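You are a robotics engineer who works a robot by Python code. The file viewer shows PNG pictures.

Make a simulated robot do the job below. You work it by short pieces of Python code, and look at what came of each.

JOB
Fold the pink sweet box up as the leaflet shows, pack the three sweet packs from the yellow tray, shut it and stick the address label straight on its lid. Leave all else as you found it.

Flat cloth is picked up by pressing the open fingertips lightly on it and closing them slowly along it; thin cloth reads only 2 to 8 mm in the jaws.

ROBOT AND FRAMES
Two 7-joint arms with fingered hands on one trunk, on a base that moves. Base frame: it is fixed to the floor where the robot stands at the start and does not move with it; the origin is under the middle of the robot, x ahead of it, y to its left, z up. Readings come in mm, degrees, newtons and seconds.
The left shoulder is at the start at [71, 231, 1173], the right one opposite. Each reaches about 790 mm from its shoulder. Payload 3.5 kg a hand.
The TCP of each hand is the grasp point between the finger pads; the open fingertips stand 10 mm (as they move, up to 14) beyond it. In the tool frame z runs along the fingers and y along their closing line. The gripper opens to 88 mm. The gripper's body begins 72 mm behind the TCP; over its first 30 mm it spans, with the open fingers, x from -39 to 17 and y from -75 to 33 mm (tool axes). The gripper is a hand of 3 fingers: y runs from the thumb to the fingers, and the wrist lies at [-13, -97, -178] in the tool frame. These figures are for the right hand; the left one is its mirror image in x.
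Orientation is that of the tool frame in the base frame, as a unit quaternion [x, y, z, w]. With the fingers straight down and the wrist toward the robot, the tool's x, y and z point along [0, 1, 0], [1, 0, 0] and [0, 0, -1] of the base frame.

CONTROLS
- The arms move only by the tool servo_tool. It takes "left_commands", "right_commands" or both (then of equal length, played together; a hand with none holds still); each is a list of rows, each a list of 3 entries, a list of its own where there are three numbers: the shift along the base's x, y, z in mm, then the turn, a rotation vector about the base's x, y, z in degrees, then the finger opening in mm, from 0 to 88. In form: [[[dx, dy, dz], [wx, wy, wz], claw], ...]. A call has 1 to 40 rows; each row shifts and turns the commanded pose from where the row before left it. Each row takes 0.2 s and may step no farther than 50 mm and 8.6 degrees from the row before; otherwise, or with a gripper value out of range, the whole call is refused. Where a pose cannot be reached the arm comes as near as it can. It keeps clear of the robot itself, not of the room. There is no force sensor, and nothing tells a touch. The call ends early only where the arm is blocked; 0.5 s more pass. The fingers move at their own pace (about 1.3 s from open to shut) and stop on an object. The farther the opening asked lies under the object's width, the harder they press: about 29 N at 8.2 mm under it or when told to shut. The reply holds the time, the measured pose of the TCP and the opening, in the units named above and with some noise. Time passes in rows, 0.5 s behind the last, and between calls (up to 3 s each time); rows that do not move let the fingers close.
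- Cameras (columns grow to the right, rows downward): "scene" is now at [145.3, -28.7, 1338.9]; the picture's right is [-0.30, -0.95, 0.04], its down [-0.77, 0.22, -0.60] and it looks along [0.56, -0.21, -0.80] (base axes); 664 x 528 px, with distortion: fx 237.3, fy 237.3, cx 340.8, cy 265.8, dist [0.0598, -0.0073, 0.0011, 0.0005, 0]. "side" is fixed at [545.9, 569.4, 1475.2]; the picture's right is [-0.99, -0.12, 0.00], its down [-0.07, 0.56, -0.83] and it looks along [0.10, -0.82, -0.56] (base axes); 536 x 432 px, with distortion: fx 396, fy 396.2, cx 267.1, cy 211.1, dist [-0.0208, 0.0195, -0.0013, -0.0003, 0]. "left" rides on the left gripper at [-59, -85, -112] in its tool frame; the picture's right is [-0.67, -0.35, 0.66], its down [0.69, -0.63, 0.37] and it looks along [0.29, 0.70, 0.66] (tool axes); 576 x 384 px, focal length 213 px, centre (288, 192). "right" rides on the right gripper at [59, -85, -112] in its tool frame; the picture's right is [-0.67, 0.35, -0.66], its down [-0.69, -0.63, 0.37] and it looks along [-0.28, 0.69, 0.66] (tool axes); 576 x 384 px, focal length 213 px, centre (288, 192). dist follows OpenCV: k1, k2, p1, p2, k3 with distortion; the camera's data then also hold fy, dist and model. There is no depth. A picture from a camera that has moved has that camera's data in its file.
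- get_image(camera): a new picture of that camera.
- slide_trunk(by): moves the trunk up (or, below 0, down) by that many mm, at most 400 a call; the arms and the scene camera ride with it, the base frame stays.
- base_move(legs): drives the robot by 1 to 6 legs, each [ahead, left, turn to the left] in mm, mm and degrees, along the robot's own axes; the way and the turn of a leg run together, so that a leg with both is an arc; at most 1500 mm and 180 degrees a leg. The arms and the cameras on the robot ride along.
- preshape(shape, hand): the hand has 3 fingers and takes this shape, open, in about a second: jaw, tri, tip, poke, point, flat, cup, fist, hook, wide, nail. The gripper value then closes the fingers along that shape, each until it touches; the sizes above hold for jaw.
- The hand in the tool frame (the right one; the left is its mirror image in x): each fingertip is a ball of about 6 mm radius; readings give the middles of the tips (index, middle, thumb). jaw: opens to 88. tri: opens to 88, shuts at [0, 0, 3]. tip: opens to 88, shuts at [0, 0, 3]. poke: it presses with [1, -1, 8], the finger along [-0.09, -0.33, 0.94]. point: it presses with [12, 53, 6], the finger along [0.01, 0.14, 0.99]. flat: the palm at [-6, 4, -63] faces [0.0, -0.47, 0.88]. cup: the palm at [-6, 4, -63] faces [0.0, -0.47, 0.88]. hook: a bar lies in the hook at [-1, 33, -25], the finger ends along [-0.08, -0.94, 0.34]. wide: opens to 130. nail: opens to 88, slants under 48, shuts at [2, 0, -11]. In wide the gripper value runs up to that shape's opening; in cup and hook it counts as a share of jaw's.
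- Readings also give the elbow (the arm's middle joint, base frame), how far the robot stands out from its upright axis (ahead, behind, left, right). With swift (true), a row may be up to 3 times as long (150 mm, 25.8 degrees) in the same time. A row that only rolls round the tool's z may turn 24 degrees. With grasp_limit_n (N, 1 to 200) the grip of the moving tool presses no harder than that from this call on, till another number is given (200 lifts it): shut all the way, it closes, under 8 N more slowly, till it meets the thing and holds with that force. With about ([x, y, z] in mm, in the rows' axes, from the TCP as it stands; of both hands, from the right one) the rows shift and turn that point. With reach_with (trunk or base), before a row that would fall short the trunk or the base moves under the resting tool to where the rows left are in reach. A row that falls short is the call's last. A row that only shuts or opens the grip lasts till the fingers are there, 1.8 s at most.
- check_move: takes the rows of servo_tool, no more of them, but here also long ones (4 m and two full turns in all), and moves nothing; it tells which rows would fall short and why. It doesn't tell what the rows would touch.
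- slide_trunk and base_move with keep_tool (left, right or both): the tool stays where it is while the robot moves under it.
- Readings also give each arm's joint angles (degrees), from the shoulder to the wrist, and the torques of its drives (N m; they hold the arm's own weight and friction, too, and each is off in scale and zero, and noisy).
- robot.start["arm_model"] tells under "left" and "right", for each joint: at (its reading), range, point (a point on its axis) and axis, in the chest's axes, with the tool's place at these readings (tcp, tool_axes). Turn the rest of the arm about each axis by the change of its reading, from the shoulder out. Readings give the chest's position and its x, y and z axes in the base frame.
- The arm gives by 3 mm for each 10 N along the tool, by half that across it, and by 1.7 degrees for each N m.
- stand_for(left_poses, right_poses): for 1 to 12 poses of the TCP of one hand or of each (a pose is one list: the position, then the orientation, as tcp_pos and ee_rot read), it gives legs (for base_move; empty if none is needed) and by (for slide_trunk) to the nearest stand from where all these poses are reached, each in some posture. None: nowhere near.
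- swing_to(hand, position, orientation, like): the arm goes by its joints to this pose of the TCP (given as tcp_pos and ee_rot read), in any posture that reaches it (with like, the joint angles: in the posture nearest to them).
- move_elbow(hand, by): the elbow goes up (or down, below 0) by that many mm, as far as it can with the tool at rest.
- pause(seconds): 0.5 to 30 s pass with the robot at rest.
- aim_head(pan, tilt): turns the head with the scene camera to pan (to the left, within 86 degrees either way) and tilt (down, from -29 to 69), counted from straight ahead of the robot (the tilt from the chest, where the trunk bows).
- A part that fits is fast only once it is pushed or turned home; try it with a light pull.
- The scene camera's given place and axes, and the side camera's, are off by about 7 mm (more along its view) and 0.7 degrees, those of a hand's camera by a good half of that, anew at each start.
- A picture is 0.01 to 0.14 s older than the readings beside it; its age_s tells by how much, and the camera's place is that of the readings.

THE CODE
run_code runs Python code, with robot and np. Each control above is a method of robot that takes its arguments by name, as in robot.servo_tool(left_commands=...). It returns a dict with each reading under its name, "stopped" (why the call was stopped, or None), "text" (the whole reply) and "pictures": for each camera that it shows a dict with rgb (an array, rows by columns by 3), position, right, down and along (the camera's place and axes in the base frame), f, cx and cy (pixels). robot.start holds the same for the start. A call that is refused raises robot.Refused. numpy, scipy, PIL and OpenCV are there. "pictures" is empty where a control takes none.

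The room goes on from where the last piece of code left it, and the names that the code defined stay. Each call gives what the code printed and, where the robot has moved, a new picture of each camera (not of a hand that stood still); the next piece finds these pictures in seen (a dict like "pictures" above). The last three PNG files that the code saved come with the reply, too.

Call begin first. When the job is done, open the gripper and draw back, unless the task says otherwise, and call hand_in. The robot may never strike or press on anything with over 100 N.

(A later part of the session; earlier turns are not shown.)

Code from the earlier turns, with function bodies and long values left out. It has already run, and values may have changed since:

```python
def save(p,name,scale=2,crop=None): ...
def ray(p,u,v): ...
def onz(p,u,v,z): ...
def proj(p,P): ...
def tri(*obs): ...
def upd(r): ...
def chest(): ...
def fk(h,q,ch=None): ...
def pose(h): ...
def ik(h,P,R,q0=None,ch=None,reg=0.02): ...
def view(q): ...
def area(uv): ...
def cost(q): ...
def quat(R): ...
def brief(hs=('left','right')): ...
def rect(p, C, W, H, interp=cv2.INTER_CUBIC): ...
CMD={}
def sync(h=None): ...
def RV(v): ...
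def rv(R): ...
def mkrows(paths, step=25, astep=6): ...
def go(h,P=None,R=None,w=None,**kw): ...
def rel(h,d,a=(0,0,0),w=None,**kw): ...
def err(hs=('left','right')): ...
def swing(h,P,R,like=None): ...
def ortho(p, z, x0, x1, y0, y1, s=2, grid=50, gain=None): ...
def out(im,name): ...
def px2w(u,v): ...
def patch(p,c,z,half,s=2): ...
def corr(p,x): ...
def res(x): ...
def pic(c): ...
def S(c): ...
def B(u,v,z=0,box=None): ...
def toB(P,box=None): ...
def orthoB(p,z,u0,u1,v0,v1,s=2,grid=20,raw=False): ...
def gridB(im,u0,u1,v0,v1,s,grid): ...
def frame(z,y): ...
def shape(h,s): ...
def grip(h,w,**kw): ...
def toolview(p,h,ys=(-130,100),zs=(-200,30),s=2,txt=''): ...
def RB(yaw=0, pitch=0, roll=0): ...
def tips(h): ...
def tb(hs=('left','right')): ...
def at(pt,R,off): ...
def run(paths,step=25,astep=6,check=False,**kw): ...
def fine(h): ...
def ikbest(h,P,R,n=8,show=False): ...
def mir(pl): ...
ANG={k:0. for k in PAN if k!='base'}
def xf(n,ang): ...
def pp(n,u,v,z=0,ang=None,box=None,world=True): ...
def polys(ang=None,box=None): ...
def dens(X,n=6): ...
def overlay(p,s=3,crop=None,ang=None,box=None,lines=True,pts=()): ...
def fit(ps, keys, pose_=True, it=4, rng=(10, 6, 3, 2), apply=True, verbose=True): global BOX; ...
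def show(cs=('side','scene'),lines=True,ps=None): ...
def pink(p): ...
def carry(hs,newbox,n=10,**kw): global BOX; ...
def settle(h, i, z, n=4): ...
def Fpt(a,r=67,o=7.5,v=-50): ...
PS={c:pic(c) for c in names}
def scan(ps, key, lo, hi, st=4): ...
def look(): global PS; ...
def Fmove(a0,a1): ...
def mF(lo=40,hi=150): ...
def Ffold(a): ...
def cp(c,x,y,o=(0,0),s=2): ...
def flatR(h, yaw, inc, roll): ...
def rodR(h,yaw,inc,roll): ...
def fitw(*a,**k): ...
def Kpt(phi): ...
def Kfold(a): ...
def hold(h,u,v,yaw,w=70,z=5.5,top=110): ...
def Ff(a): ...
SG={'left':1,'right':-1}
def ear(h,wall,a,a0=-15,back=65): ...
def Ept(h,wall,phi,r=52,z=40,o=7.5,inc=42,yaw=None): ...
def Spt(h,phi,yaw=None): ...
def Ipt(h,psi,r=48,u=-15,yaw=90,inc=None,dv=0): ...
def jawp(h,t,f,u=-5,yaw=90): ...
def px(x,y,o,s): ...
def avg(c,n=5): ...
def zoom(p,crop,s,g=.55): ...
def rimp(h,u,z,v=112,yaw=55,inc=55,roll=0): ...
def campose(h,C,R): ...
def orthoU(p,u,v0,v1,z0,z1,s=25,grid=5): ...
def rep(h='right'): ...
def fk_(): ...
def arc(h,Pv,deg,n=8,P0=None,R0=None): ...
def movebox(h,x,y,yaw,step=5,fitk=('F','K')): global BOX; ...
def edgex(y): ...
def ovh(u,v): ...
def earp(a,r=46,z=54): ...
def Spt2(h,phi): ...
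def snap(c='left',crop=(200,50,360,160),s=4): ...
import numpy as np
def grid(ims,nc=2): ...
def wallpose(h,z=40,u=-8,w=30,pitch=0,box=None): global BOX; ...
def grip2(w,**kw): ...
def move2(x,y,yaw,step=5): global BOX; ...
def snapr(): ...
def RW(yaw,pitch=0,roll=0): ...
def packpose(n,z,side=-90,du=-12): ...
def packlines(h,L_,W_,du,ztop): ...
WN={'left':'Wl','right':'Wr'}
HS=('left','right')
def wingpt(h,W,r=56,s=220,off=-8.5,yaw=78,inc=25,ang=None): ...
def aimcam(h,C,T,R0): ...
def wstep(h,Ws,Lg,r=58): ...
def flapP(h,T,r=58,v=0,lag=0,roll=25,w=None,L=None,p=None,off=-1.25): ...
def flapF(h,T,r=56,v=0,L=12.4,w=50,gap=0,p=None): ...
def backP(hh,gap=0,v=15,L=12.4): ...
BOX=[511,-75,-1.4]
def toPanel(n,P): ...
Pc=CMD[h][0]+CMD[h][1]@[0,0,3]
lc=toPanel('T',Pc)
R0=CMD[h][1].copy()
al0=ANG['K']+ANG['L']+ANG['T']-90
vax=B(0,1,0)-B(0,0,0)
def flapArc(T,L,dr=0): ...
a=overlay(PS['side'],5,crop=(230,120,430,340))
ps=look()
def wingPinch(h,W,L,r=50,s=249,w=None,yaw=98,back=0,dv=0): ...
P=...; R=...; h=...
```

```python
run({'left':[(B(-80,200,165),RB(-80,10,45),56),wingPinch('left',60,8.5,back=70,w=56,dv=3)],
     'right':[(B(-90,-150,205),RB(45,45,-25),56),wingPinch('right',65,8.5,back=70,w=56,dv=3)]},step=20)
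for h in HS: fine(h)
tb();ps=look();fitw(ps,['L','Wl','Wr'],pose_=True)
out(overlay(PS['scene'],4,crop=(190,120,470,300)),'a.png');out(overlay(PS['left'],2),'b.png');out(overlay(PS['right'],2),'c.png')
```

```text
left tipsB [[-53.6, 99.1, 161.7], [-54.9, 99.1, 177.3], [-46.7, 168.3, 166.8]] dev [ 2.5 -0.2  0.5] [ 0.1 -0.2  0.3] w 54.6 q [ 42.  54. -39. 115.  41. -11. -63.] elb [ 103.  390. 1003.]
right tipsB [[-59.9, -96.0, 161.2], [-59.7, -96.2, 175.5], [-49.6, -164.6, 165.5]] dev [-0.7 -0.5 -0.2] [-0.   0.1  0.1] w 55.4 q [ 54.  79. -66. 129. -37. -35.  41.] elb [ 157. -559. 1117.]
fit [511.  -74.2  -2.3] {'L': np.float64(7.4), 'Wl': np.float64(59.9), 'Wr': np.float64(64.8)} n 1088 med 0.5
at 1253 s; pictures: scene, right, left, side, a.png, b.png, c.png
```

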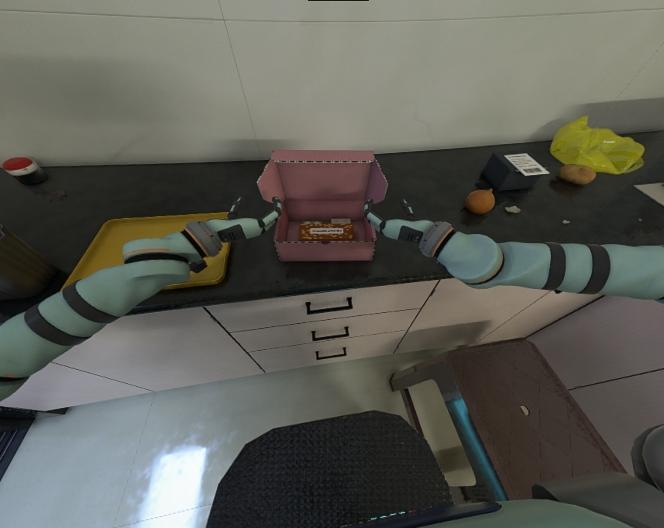

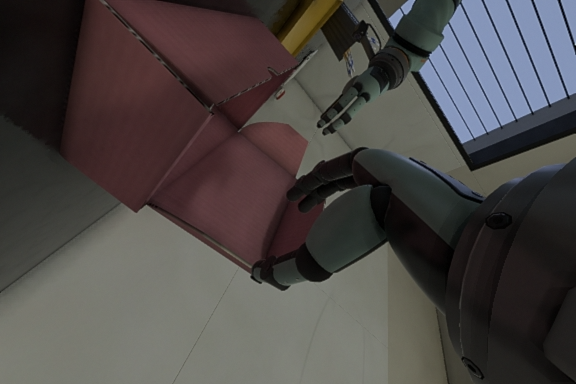

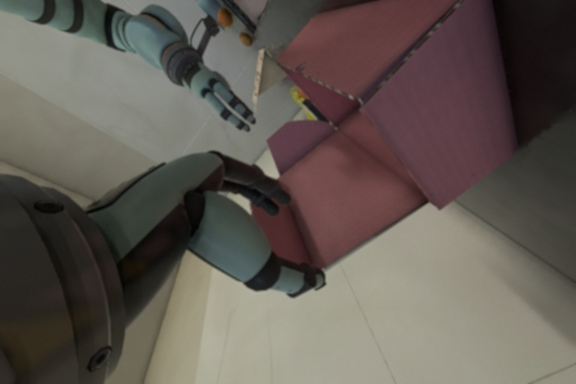

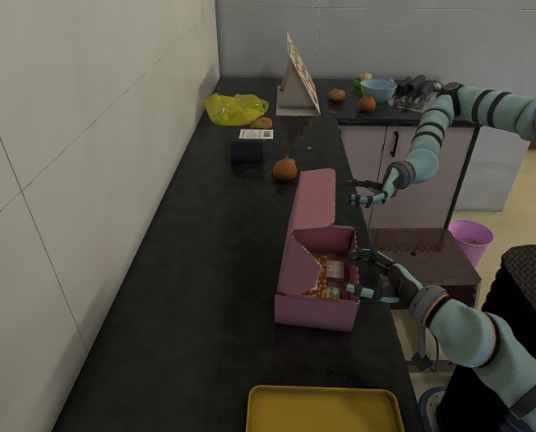

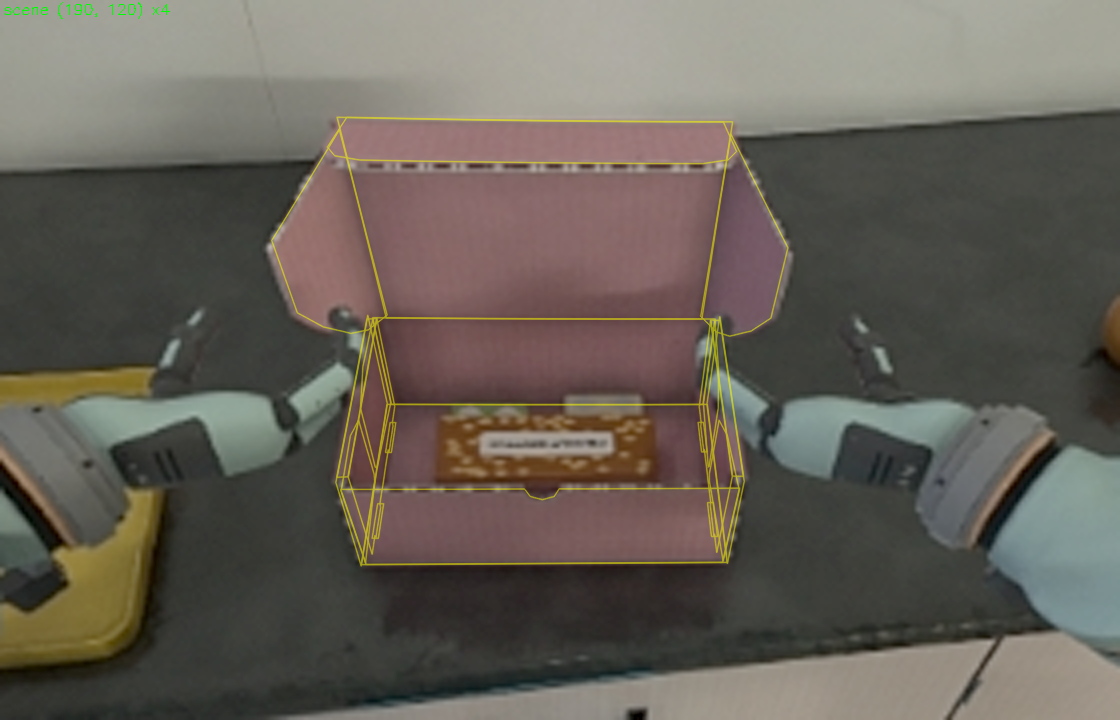

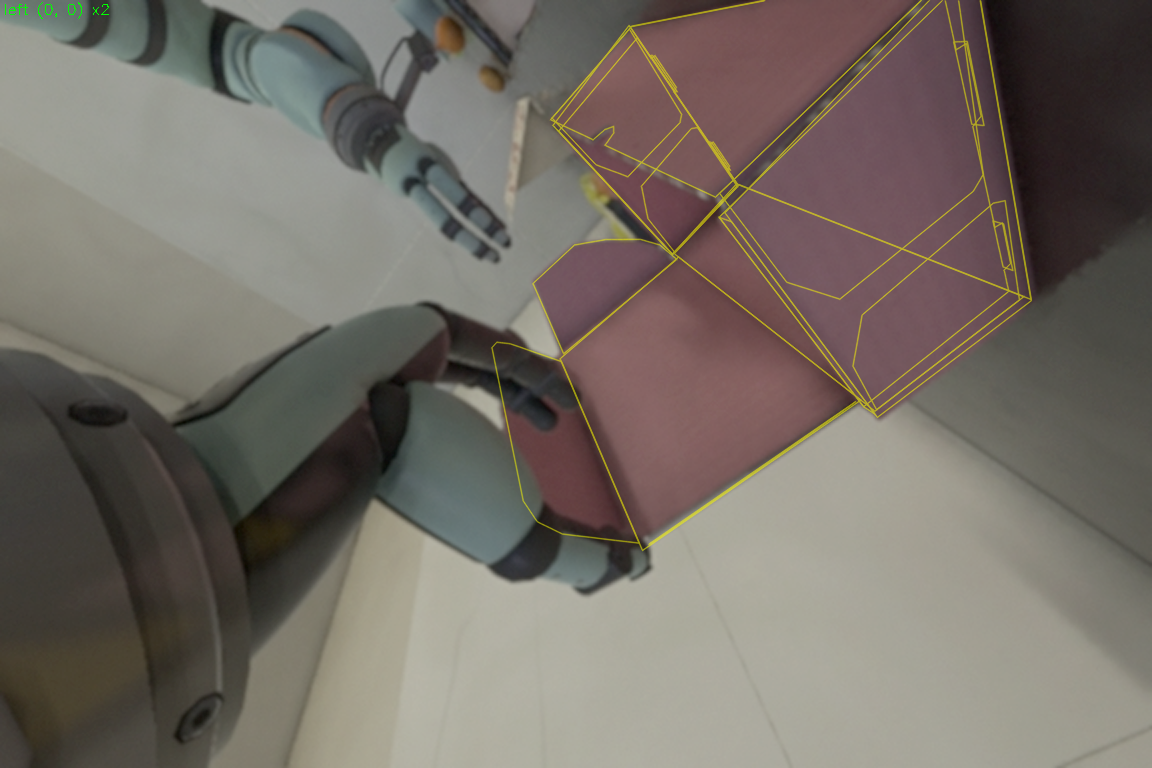

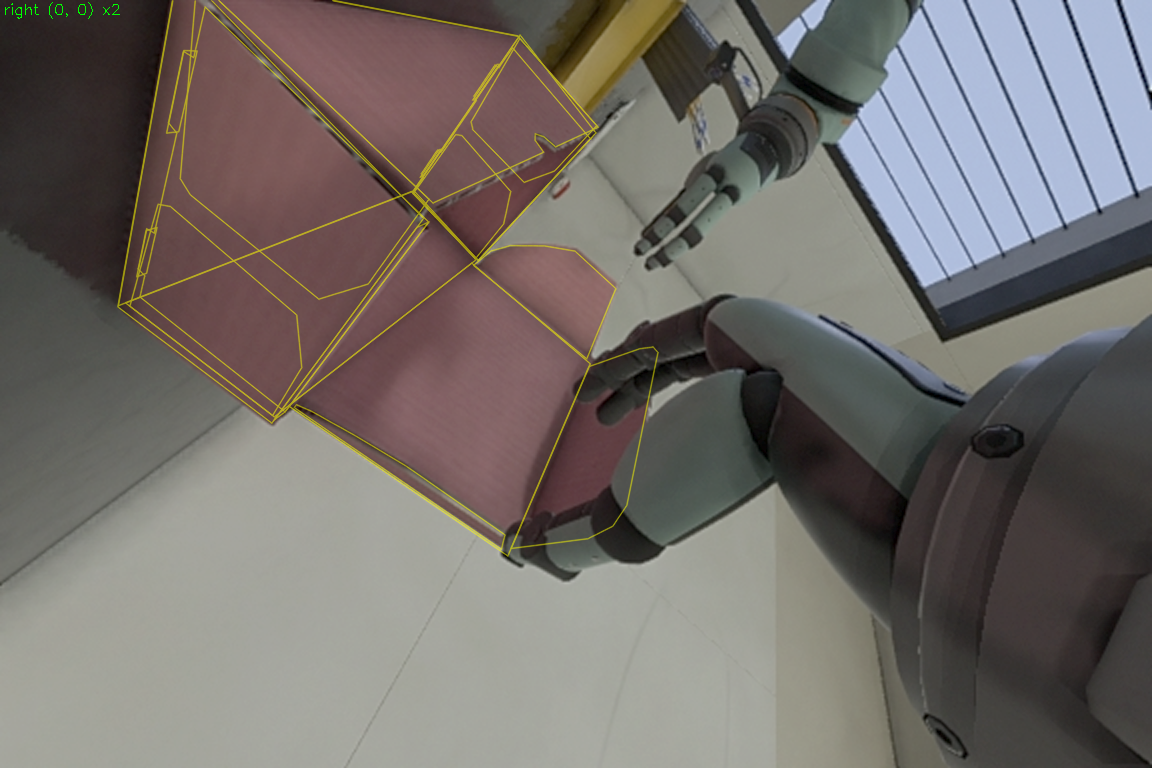

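```python
L0=7.8
run({h:[wingPinch(h,62,L0,w=56,dv=3)] for h in HS},step=10)
run({h:[wingPinch(h,68,L0,w=26),wingPinch(h,80,L0,w=14),wingPinch(h,93,L0,w=8)] for h in HS},step=4)
for h in HS: fine(h)
grip2(0,grasp_limit_n=10);upd(robot.pause(seconds=0.8))
tb();ps=look();ANG.update(Wl=93,Wr=93);fitw(ps,['L','Wl','Wr'],pose_=True)
for h in HS: print([toPanel(WN[h],t).round(1) for t in tips(h)])
out(overlay(PS['scene'],4,crop=(190,120,470,300)),'a.png');out(overlay(PS['left'],2),'b.png');out(overlay(PS['right'],2),'c.png')
```

```text
left tipsB [[12.1, 101.0, 163.0], [13.4, 99.0, 177.0], [13.9, 112.1, 168.1]] dev [1.2 0.  1.2] [-0.1  0.1  0. ] w 1.9 q [ 55.  48. -49. 100.  41.  -6. -63.] elb [ 156.  357. 1025.]
right tipsB [[11.1, -100.8, 162.2], [8.7, -99.3, 176.8], [11.2, -111.6, 166.1]] dev [-0.8 -0.5 -0.6] [ 0.2  0.1 -0.2] w 1.5 q [ 62.  69. -68. 115. -36. -29.  40.] elb [ 194. -530. 1106.]
fit [510.4 -73.7  -1.8] {'L': np.float64(6.7), 'Wl': np.float64(93.4), 'Wr': np.float64(92.3)} n 913 med 0.65
[array([244.2, 155.9,   0.5]), array([258. , 153.2,   2.7]), array([249. , 152.8, -10.5])]
[array([ 243.7, -158.6,    0.6]), array([ 258.5, -159.4,    2. ]), array([ 247.5, -157.8,  -10.2])]
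at 1262 s; pictures: scene, right, left, side, a.png, b.png, c.png
```

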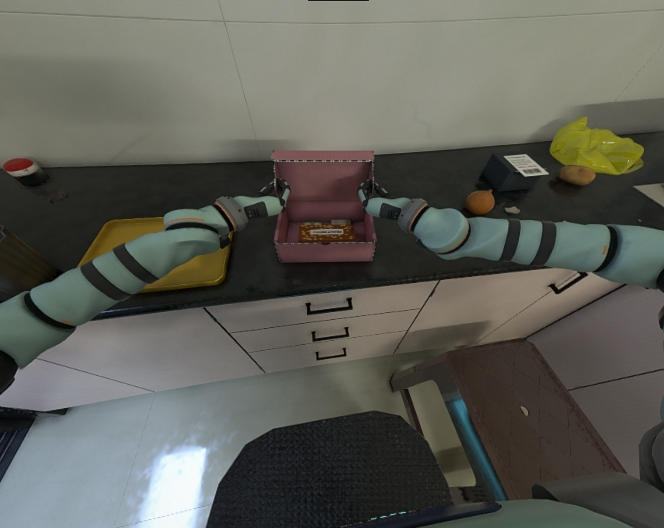

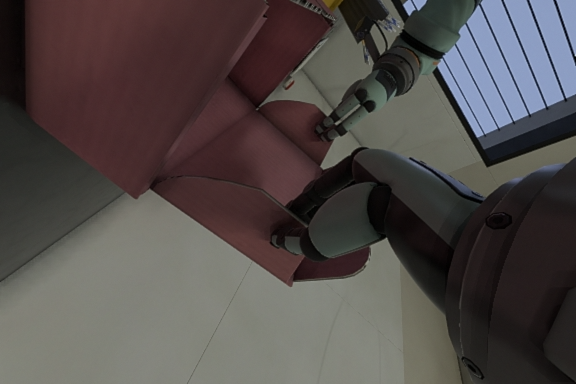

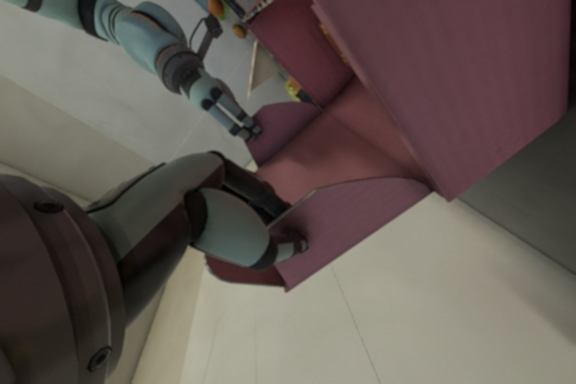

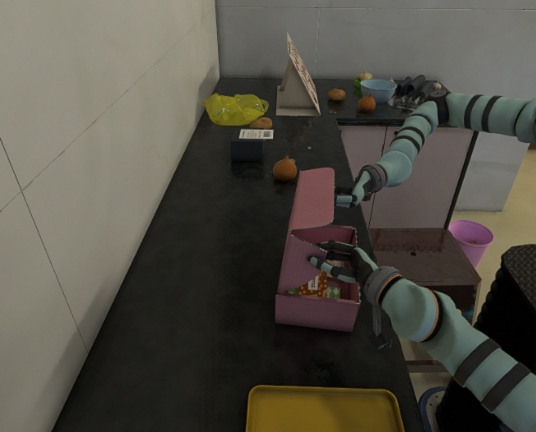

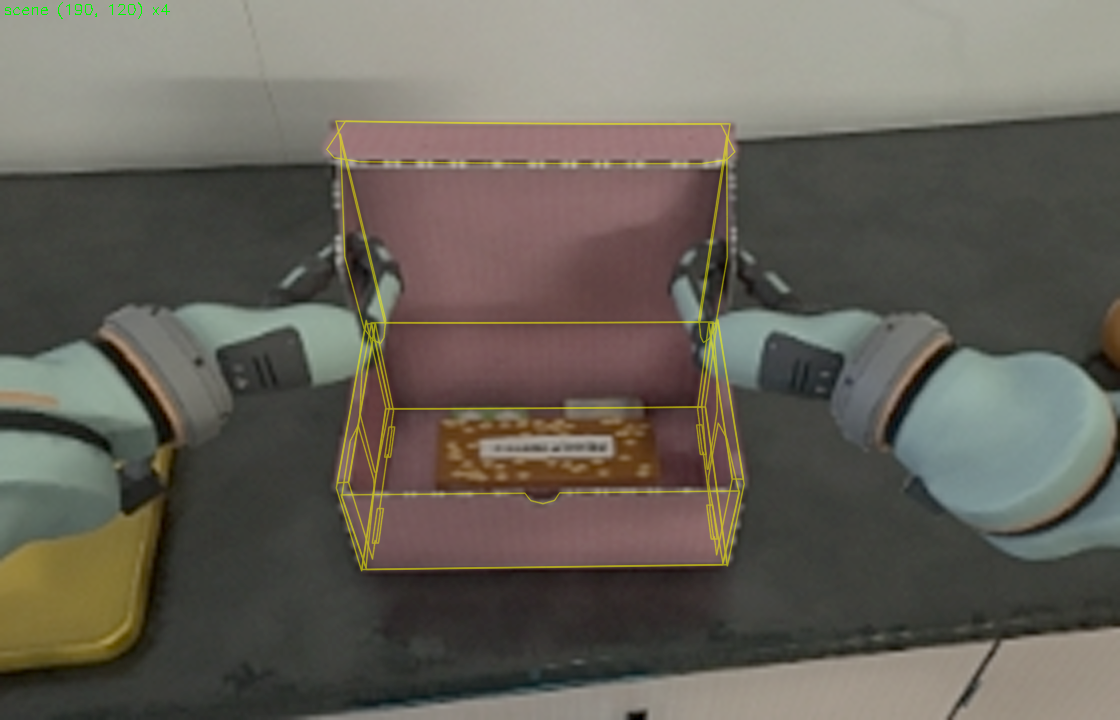

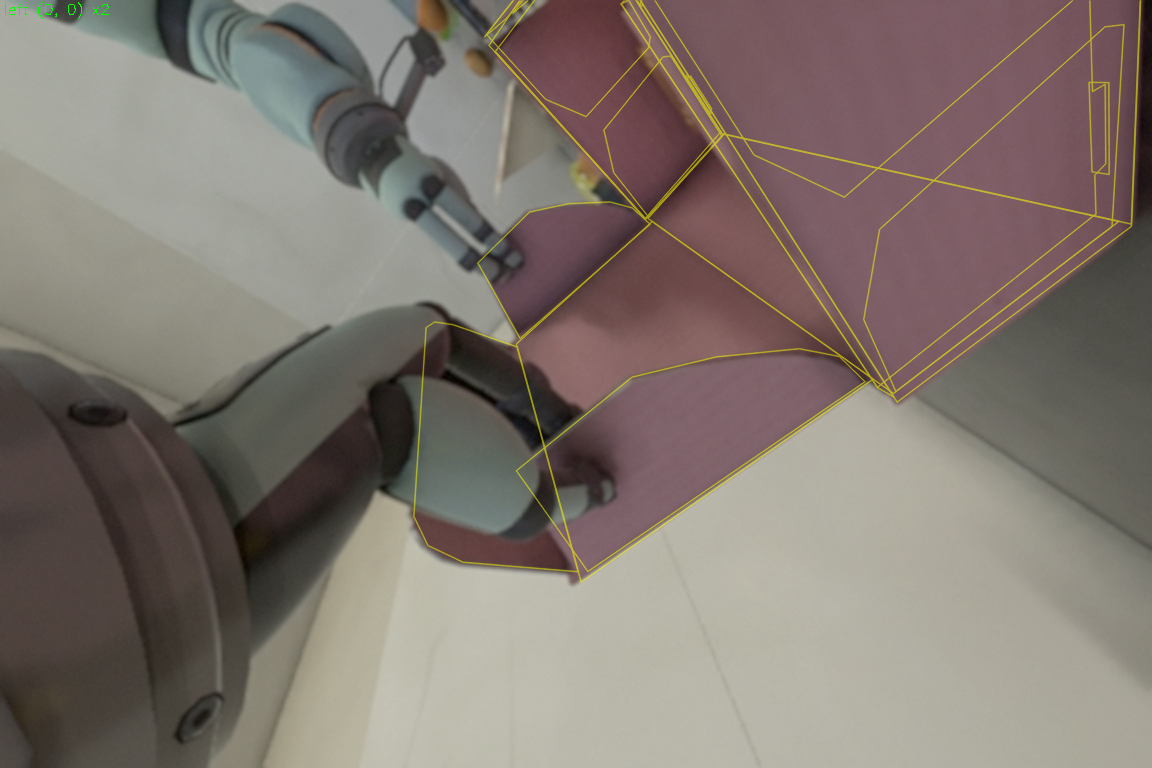

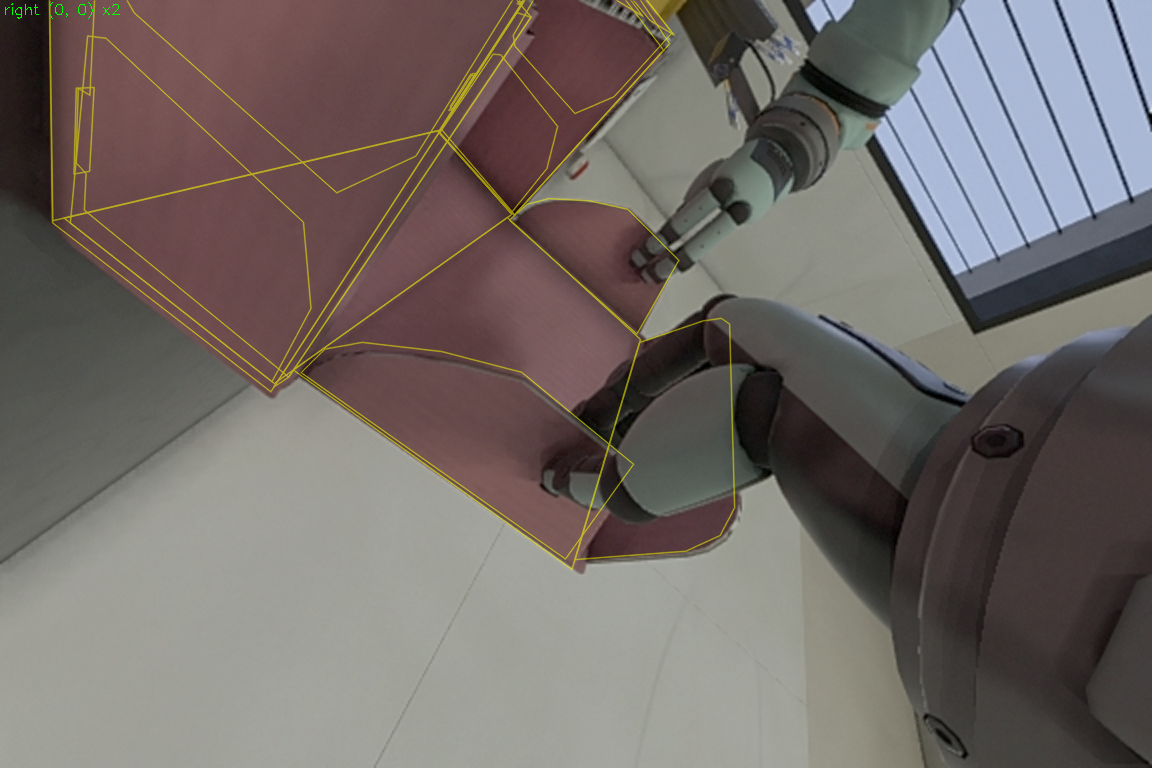

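```python
BOX=[510.8,-74,-2.1]
run({h:[wingPinch(h,95.5,L) for L in (7.8,12,16,20,25)] for h in HS},step=3)
tb();ps=look();ANG.update(L=24);fitw(ps,['L','Wl','Wr'],pose_=False);fit(ps,['K','L','Wl','Wr','T'],pose_=True,apply=False)
out(overlay(PS['side'],5,crop=(230,150,430,340)),'a.png');out(zoom(PS['left'],(220,0,576,300),3),'b.png');out(zoom(PS['right'],(0,0,356,300),3),'c.png')
```

```text
left tipsB [[-11.5, 98.1, 141.4], [-11.0, 97.8, 155.4], [-10.1, 109.0, 147.5]] dev [ 1.6 -0.7  2. ] [-0.  -0.1  0. ] w 2.5 q [ 48.  46. -45. 104.  38.  -8. -64.] elb [136. 356. 995.]
right tipsB [[-13.4, -97.6, 141.1], [-15.3, -97.2, 154.6], [-13.2, -109.4, 146.3]] dev [-0.8 -0.6 -0.4] [ 0.2  0.1 -0.6] w 1.1 q [ 57.  69. -68. 118. -38. -33.  40.] elb [ 188. -534. 1088.]
fit [510.8 -74.   -2.1] {'L': np.float64(23.8), 'Wl': np.float64(91.5), 'Wr': np.float64(92.1)} n 797 med 0.74
fit [509.1 -73.6  -2.1] {'K': np.float64(89.8), 'L': np.float64(23.2), 'Wl': np.float64(94.0), 'Wr': np.float64(93.5), 'T': np.float64(68.9)} n 831 med 0.48
at 1265 s; pictures: scene, right, left, side, a.png, b.png, c.png
```

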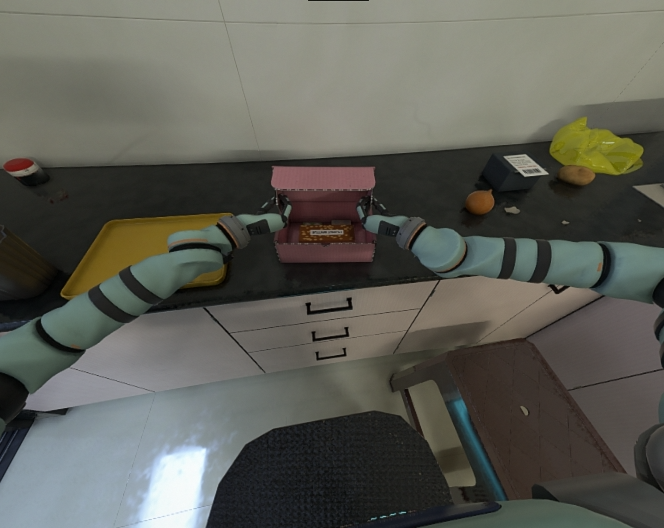

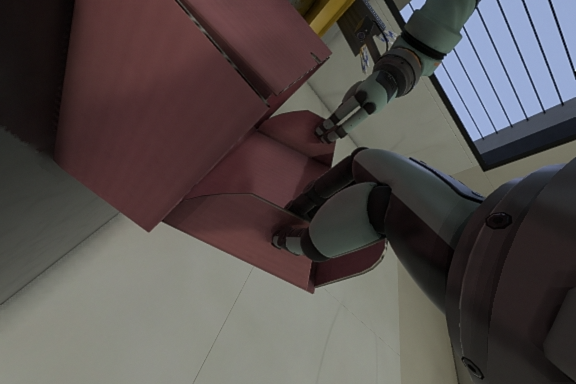

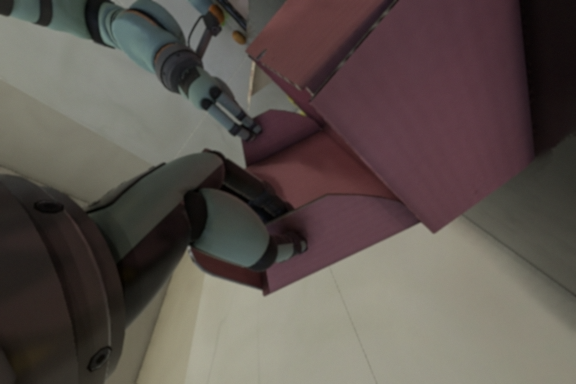

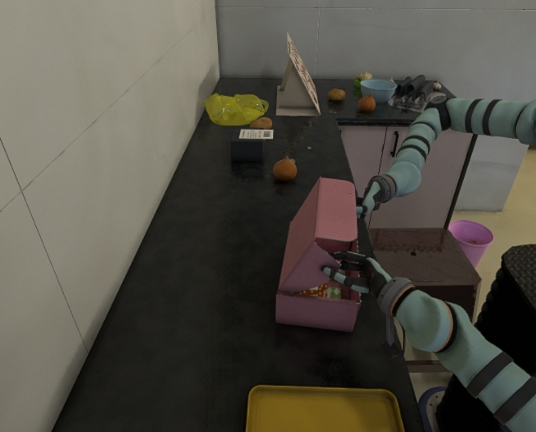

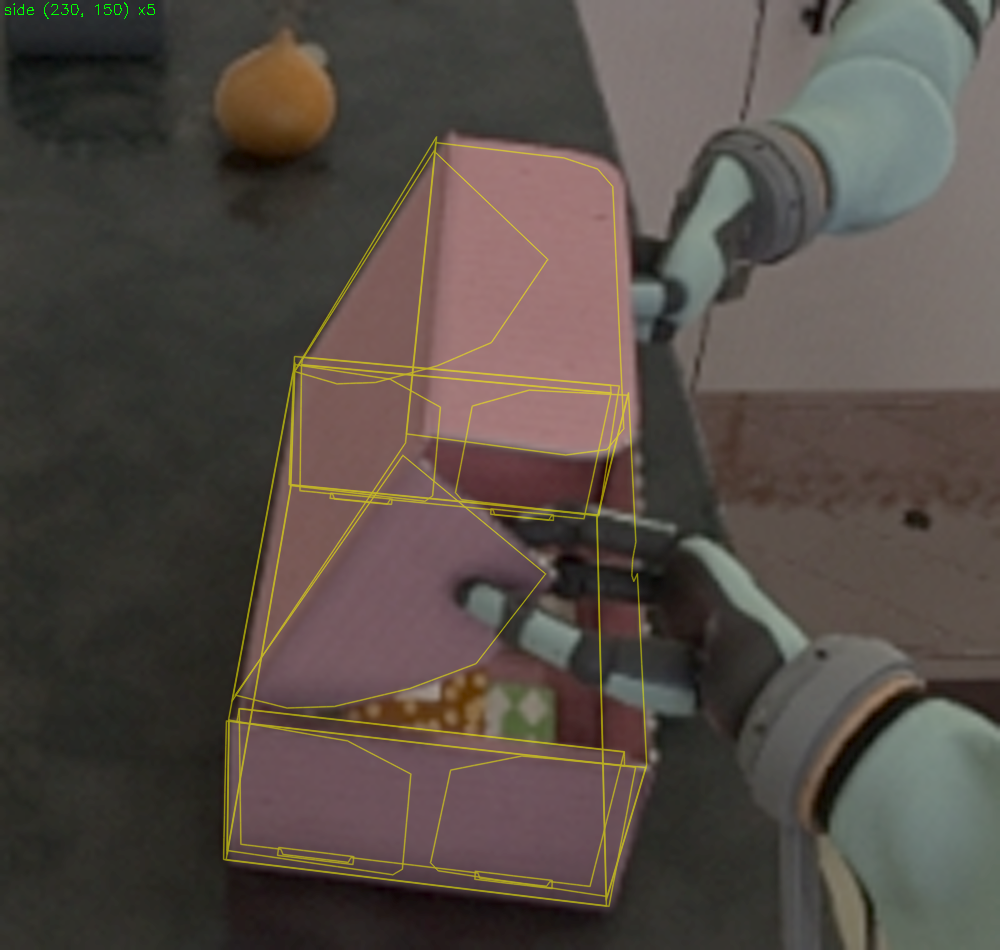

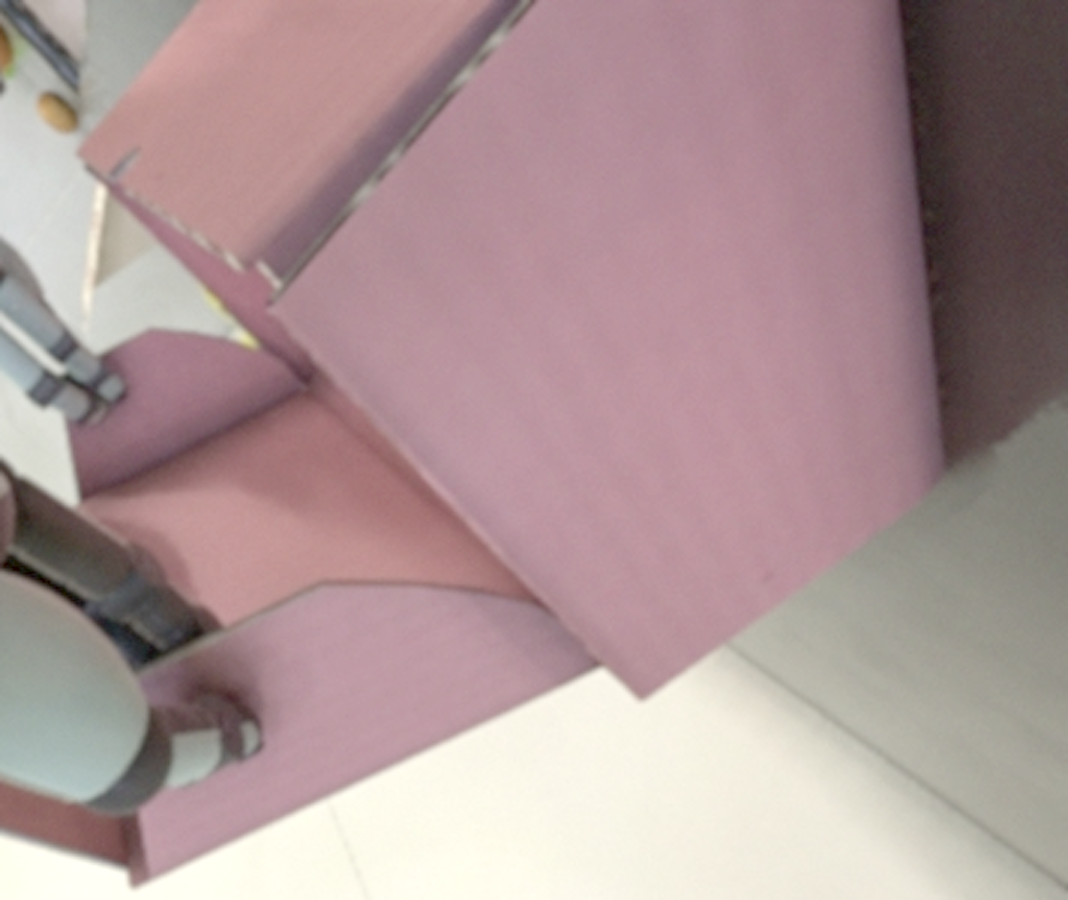

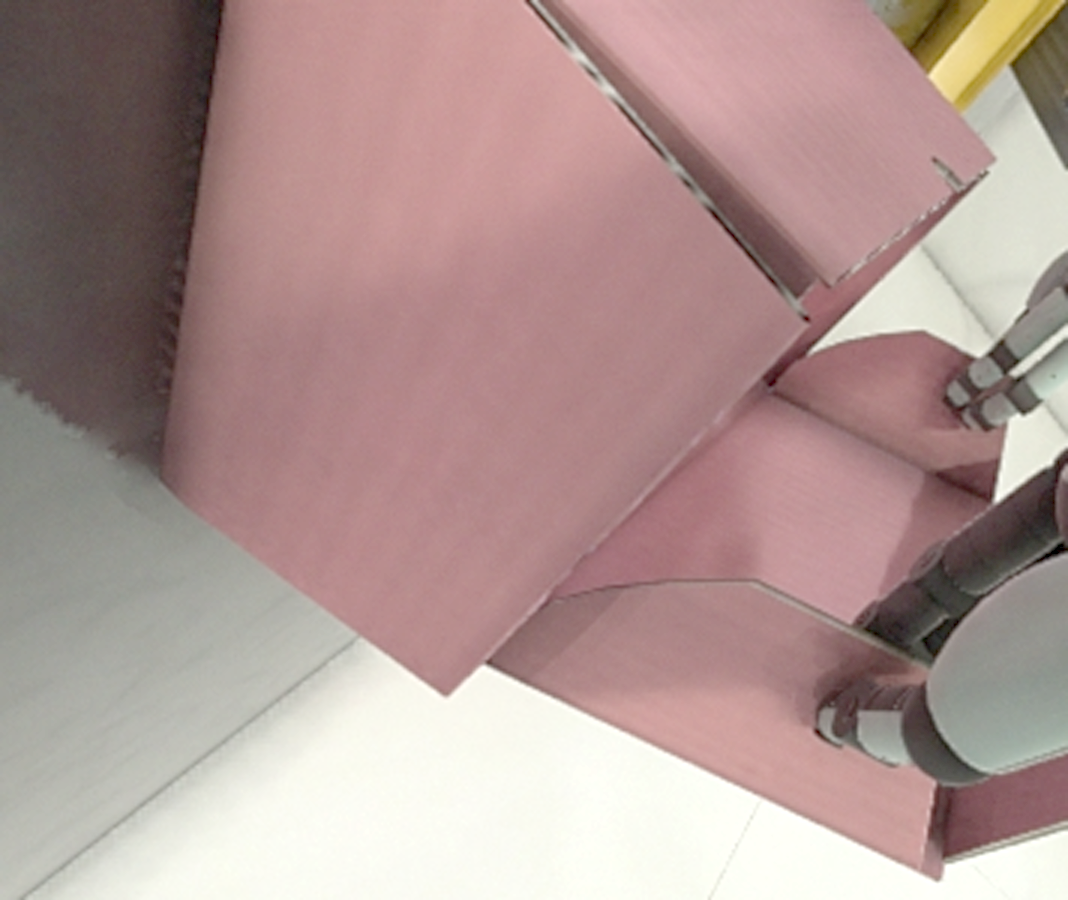

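```python
run({h:[wingPinch(h,95,L) for L in (30,35,40,45)] for h in HS},step=3)
tb();ps=look();ANG.update(L=43);fitw(ps,['L','Wl','Wr'],pose_=True)
a=overlay(PS['side'],5,crop=(230,150,430,340))
for w in (10,22): grip2(w)
run({h:[(CMD[h][0]+B(-25,SG[h]*6,2)-B(0,0,0),None,26),(CMD[h][0]+B(-75,SG[h]*20,4)-B(0,0,0),None,26),(CMD[h][0]+B(-95,SG[h]*70,20)-B(0,0,0),None,26)] for h in HS},step=8)
ps=look();ANG.update(L=36,Wl=88,Wr=88);fitw(ps,['L','Wl','Wr','T'],pose_=True);fit(ps,['F','K','L','Wl','Wr','T'],pose_=True,apply=False)
out(a,'a.png');out(overlay(PS['side'],5,crop=(230,150,430,340)),'b.png');out(overlay(PS['scene'],5,crop=(240,130,420,280)),'c.png')
```

```text
left tipsB [[-30.7, 97.9, 107.3], [-30.2, 97.6, 121.3], [-29.9, 108.7, 111.7]] dev [ 0.7 -1.3  1.6] [-0.  -0.1  0. ] w 2.6 q [ 42.  45. -44. 105.  34.  -6. -66.] elb [116. 352. 971.]
right tipsB [[-31.3, -99.0, 104.8], [-33.6, -98.1, 121.8], [-31.7, -108.5, 111.7]] dev [-0.8 -1.   0.5] [ 0.2  0.  -0.6] w 0.0 q [ 53.  67. -69. 118. -44. -36.  42.] elb [ 183. -532. 1065.]
fit [508.7 -74.2  -2.1] {'L': np.float64(43.9), 'Wl': np.float64(80.0), 'Wr': np.float64(83.9)} n 752 med 0.71
fit [508.9 -73.8  -2. ] {'L': np.float64(20.4), 'Wl': np.float64(79.5), 'Wr': np.float64(80.0), 'T': np.float64(65.8)} n 1000 med 0.51
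fit [509.1 -73.8  -1.9] {'F': np.float64(85.8), 'K': np.float64(89.9), 'L': np.float64(20.2), 'Wl': np.float64(79.6), 'Wr': np.float64(80.0), 'T': np.float64(65.8)} n 1000 med 0.5
at 1275 s; pictures: scene, right, left, side, a.png, b.png, c.png
```

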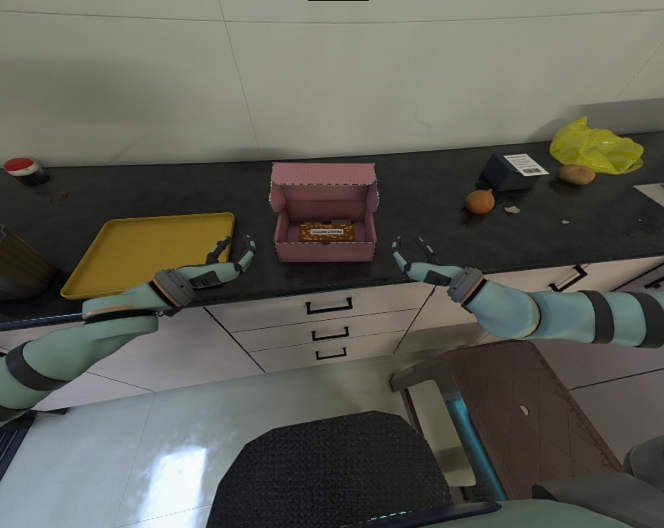

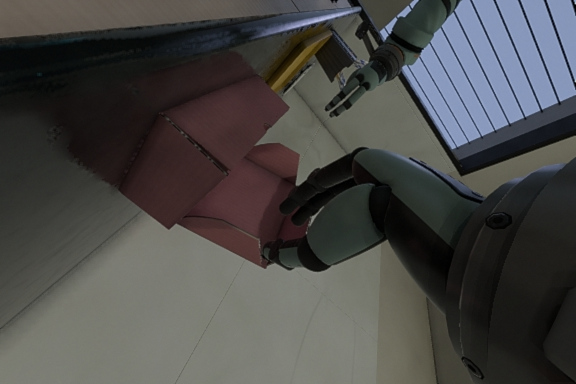

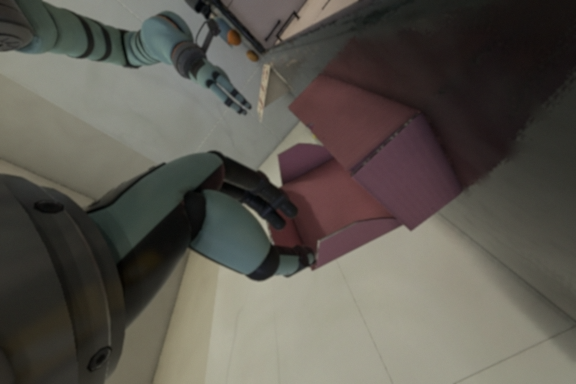

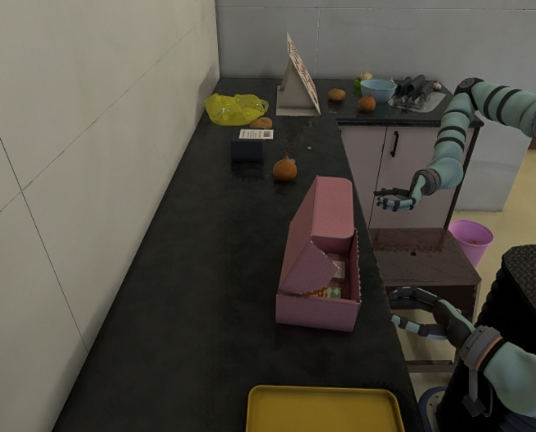

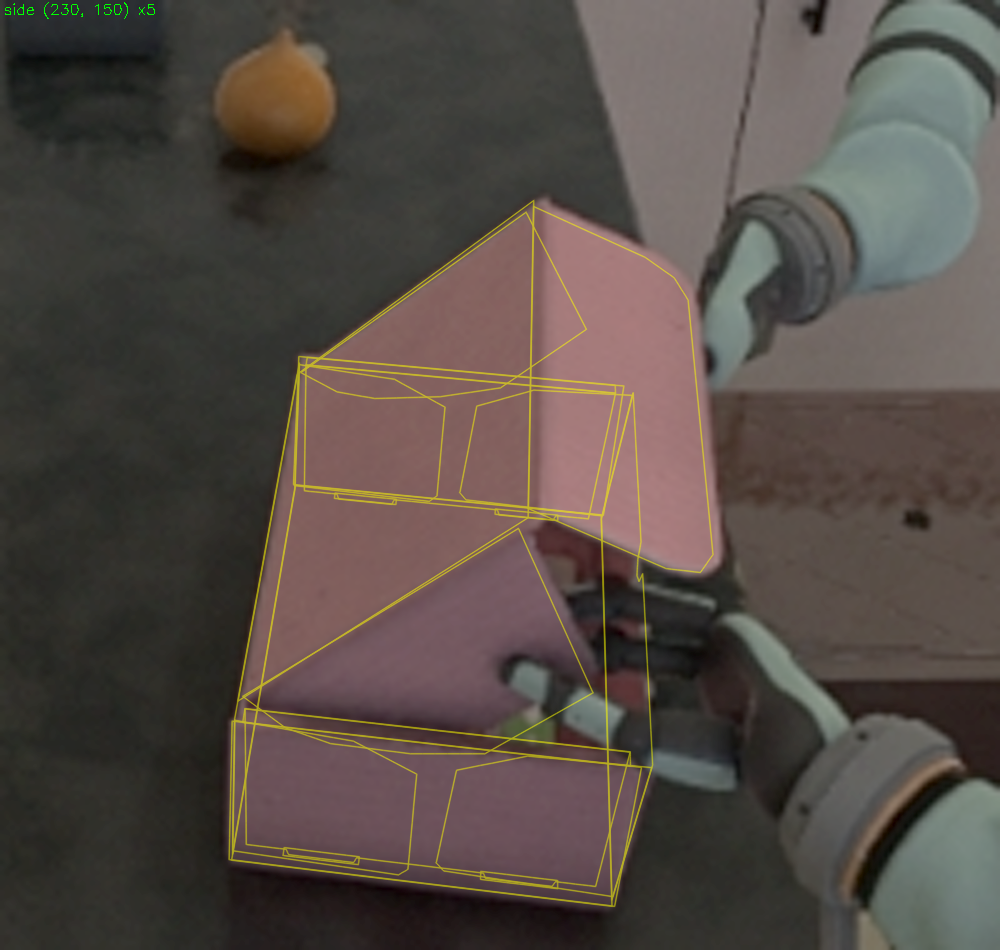

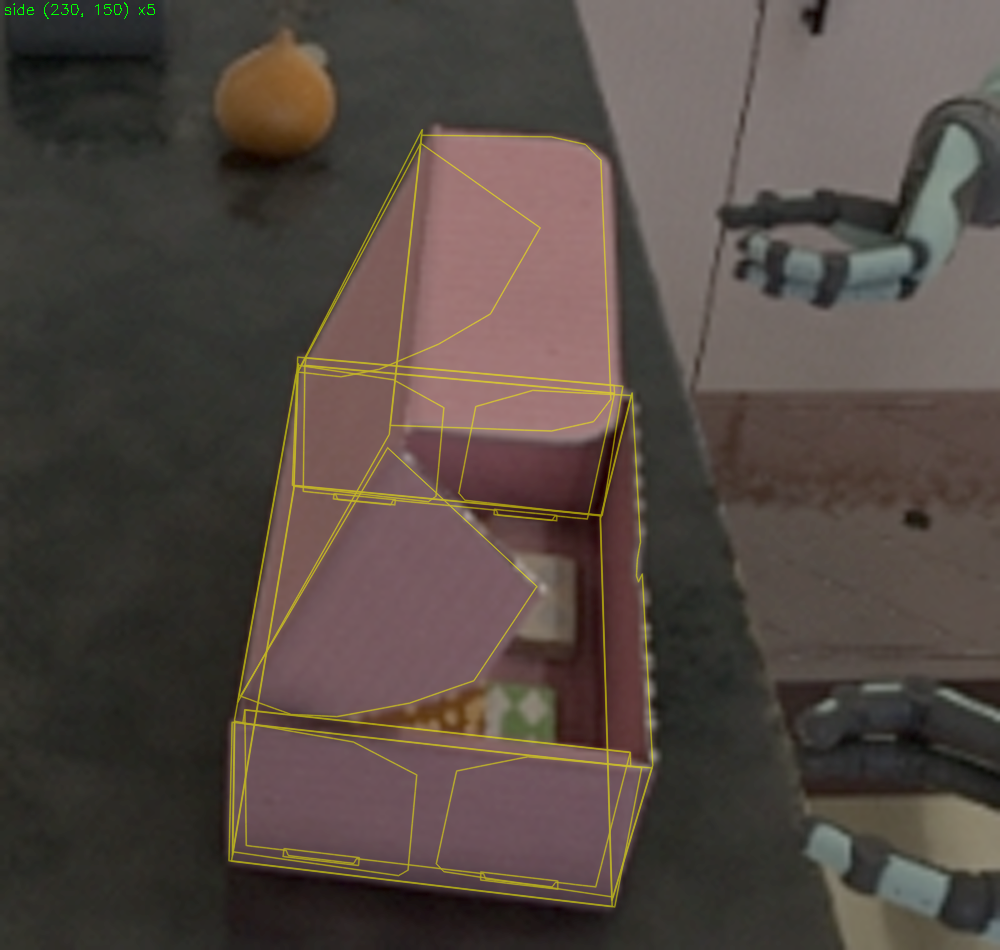

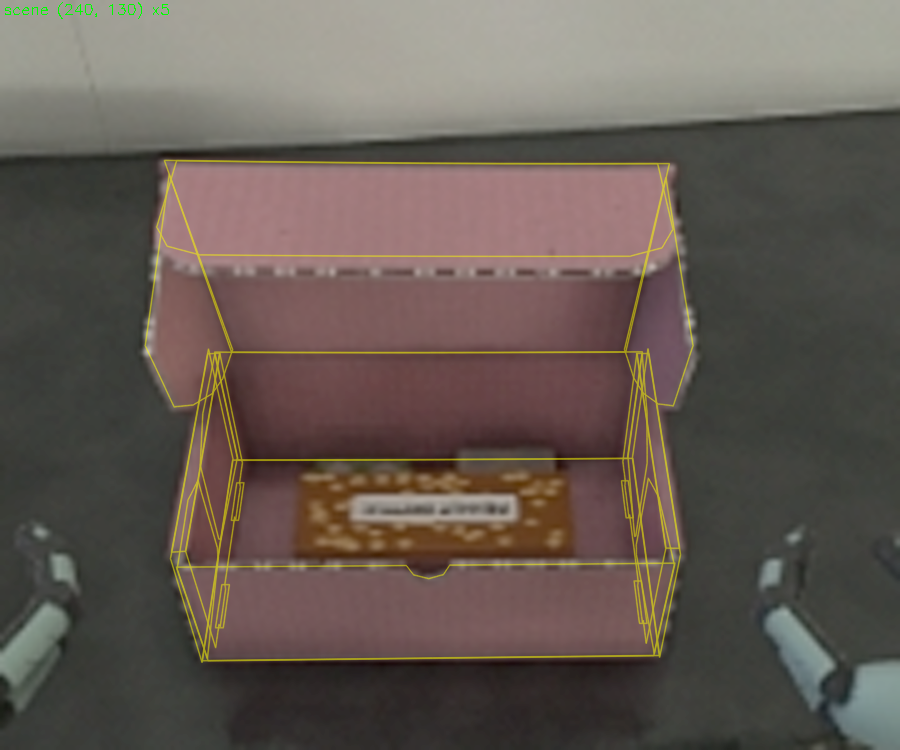

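```python
ANG.update(T=69,L=20.3,F=85.8,K=89.8)
def strad(L,T,r=44,hf=30,v=0,gf=0,gt=0,roll=12,up=0):
    ang={'L':L,'T':T}
    f=pp('L',294-hf,v,-9-gf,ang=ang,world=False);t=pp('T',294+r,v,-9-gt,ang=ang,world=False)
    d=f-t;p=np.degrees(np.arctan2(d[2],d[0]));R=RB(0,p,roll);m=(f+t)/2
    return (B(*m)-R@[-1,0,2.5+up],R,float(np.clip(np.linalg.norm(d)-12,0,88)))
h='right';q=None
for L,T,kw in ((20.3,66,dict(gf=8,gt=8,up=50)),(20.3,66,dict(gf=6,gt=6)),(42,66,{}),(48,104,{}),(60,104,{}),(68,104,{})):
    P,R,w=strad(L,T,**kw);q,e=ik(h,P,R,q0=[78,44,-41,100,61,-79,93] if q is None else q);print(L,T,toB(P).round(0),round(w),R[:,2].round(2),q.round(0),round(e,1),np.array(fk(h,q)[2]).round(0)[[3,5]].tolist())
P,R,w=strad(20.3,66,gf=8,gt=8,up=50)
pathR=[(B(-90,-190,200),RB(55,35,-30),60),(B(-60,-130,270),RB(25,25,0),70),(P,R,w)]
run({h:pathR},check=True)
```

```text
20.3 66 [ 43. -10. 252.] 68 [-0.5  0.2 -0.8] [ 109.   15.  -32.   11.   98. -119.   72.] 4.2 [[282.0, -216.0, 1234.0], [550.0, -137.0, 1300.0]]
20.3 66 [ 17.   0. 209.] 66 [-0.5  0.2 -0.8] [  94.   21.  -35.   43.  107. -127.   92.] 0.0 [[301.0, -269.0, 1162.0], [530.0, -123.0, 1258.0]]
42 66 [-30.   0. 174.] 59 [-0.1  0.2 -1. ] [  75.   30.  -36.   91.   90. -122.  110.] 0.0 [[289.0, -345.0, 1078.0], [408.0, -119.0, 1210.0]]
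48 104 [-33.   0. 150.] 47 [ 0.3  0.2 -0.9] [  66.   35.  -48.  112.   51. -107.  112.] 0.0 [[267.0, -382.0, 1036.0], [323.0, -116.0, 1128.0]]
60 104 [-46.   0. 126.] 47 [ 0.5  0.2 -0.8] [  61.   36.  -56.  117.   30. -103.  117.] 0.0 [[252.0, -395.0, 1013.0], [287.0, -115.0, 1070.0]]
68 104 [-52.   0. 109.] 47 [ 0.6  0.2 -0.7] [  59.   37.  -63.  117.   16. -101.  121.] 0.0 [[243.0, -399.0, 1001.0], [270.0, -115.0, 1028.0]]
29 right hand would fall short: row 29 (row 29: the arm is stretched; short by 3.0 mm and 1.0 degrees; no clear posture reaches the last pose from here; it does with the base 100.0 mm ahead and 0.0 to the left; it does with the tool turned by [8.0, -11.0, -7.0] degrees about the base axes; with reach_with the robot looks for a place from which the rows are in reach)
right fingertips at the last pose, as now bent (base frame): [[565.0, -81.0, 1091.0], [564.0, -95.0, 1090.0], [533.0, -85.0, 1111.0]]
at 1275 s; pictures: scene, side
```

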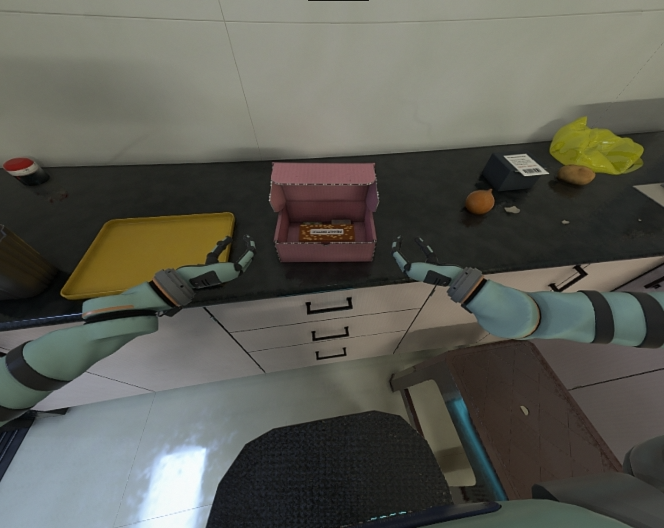

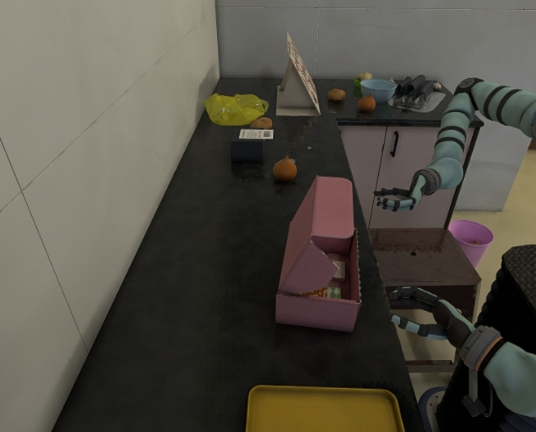

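```python
run({'left':[(B(-70,230,150),RB(-75,10,45),26)],'right':[(B(-70,-200,200),RB(55,35,-30),60)]},step=20)
r=upd(robot.base_move(legs=[[50,0,0]],keep_tool='both'));print(r['stopped'],r['robot x, y, heading']);sync('left');sync('right')
h='right'
P,R,w=strad(20.3,68,r=58,hf=20,gf=8,gt=8);print(toB(P),R[:,2],w)
pathR=[(B(-50,-140,275),RB(25,15,0),70),(P+[0,0,50],R,w)]
run({h:pathR+[(P,R,w)]},check=True)
run({h:pathR},step=20);fine(h);go(h,P,R,w,step=8);fine(h);tb([h])
ps=look();fitw(ps,['L','T'],pose_=True,apply=False);print([toPanel('L',t).round(1) for t in tips(h)[:2]],toPanel('T',tips(h)[2]).round(1))
out(overlay(PS['side'],5,crop=(230,120,430,340)),'a.png');out(overlay(PS['left'],2),'b.png')
```

```text
None [-45.2, -73.0, 4.7]
[  8.2   0.5 215. ] [-0.4  0.2 -0.9] 73.24986581745846
17 every row is in reach
right fingertips at the last pose, as now bent (base frame): [[549.0, -70.0, 1053.0], [549.0, -83.0, 1051.0], [482.0, -73.0, 1079.0]]
right tipsB [[47.6, 4.5, 197.5], [46.7, -9.2, 195.3], [-31.4, -0.4, 228.2]] dev [ 1.3 -1.4 -0.3] [-0.3 -0.5  0.2] w 72.1 q [ 100.   44.  -64.   83.  119. -105.  106.] elb [ 344. -365. 1200.]
fit [508.6 -73.6  -2.3] {'L': np.float64(20.5), 'T': np.float64(70.4)} n 926 med 0.52
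[array([274.2,   4.5, -17.9]), array([272.5,  -9.2, -16.3])] [350.6  -0.4 -18.1]
at 1290 s; pictures: scene, right, left, side, a.png, b.png
```

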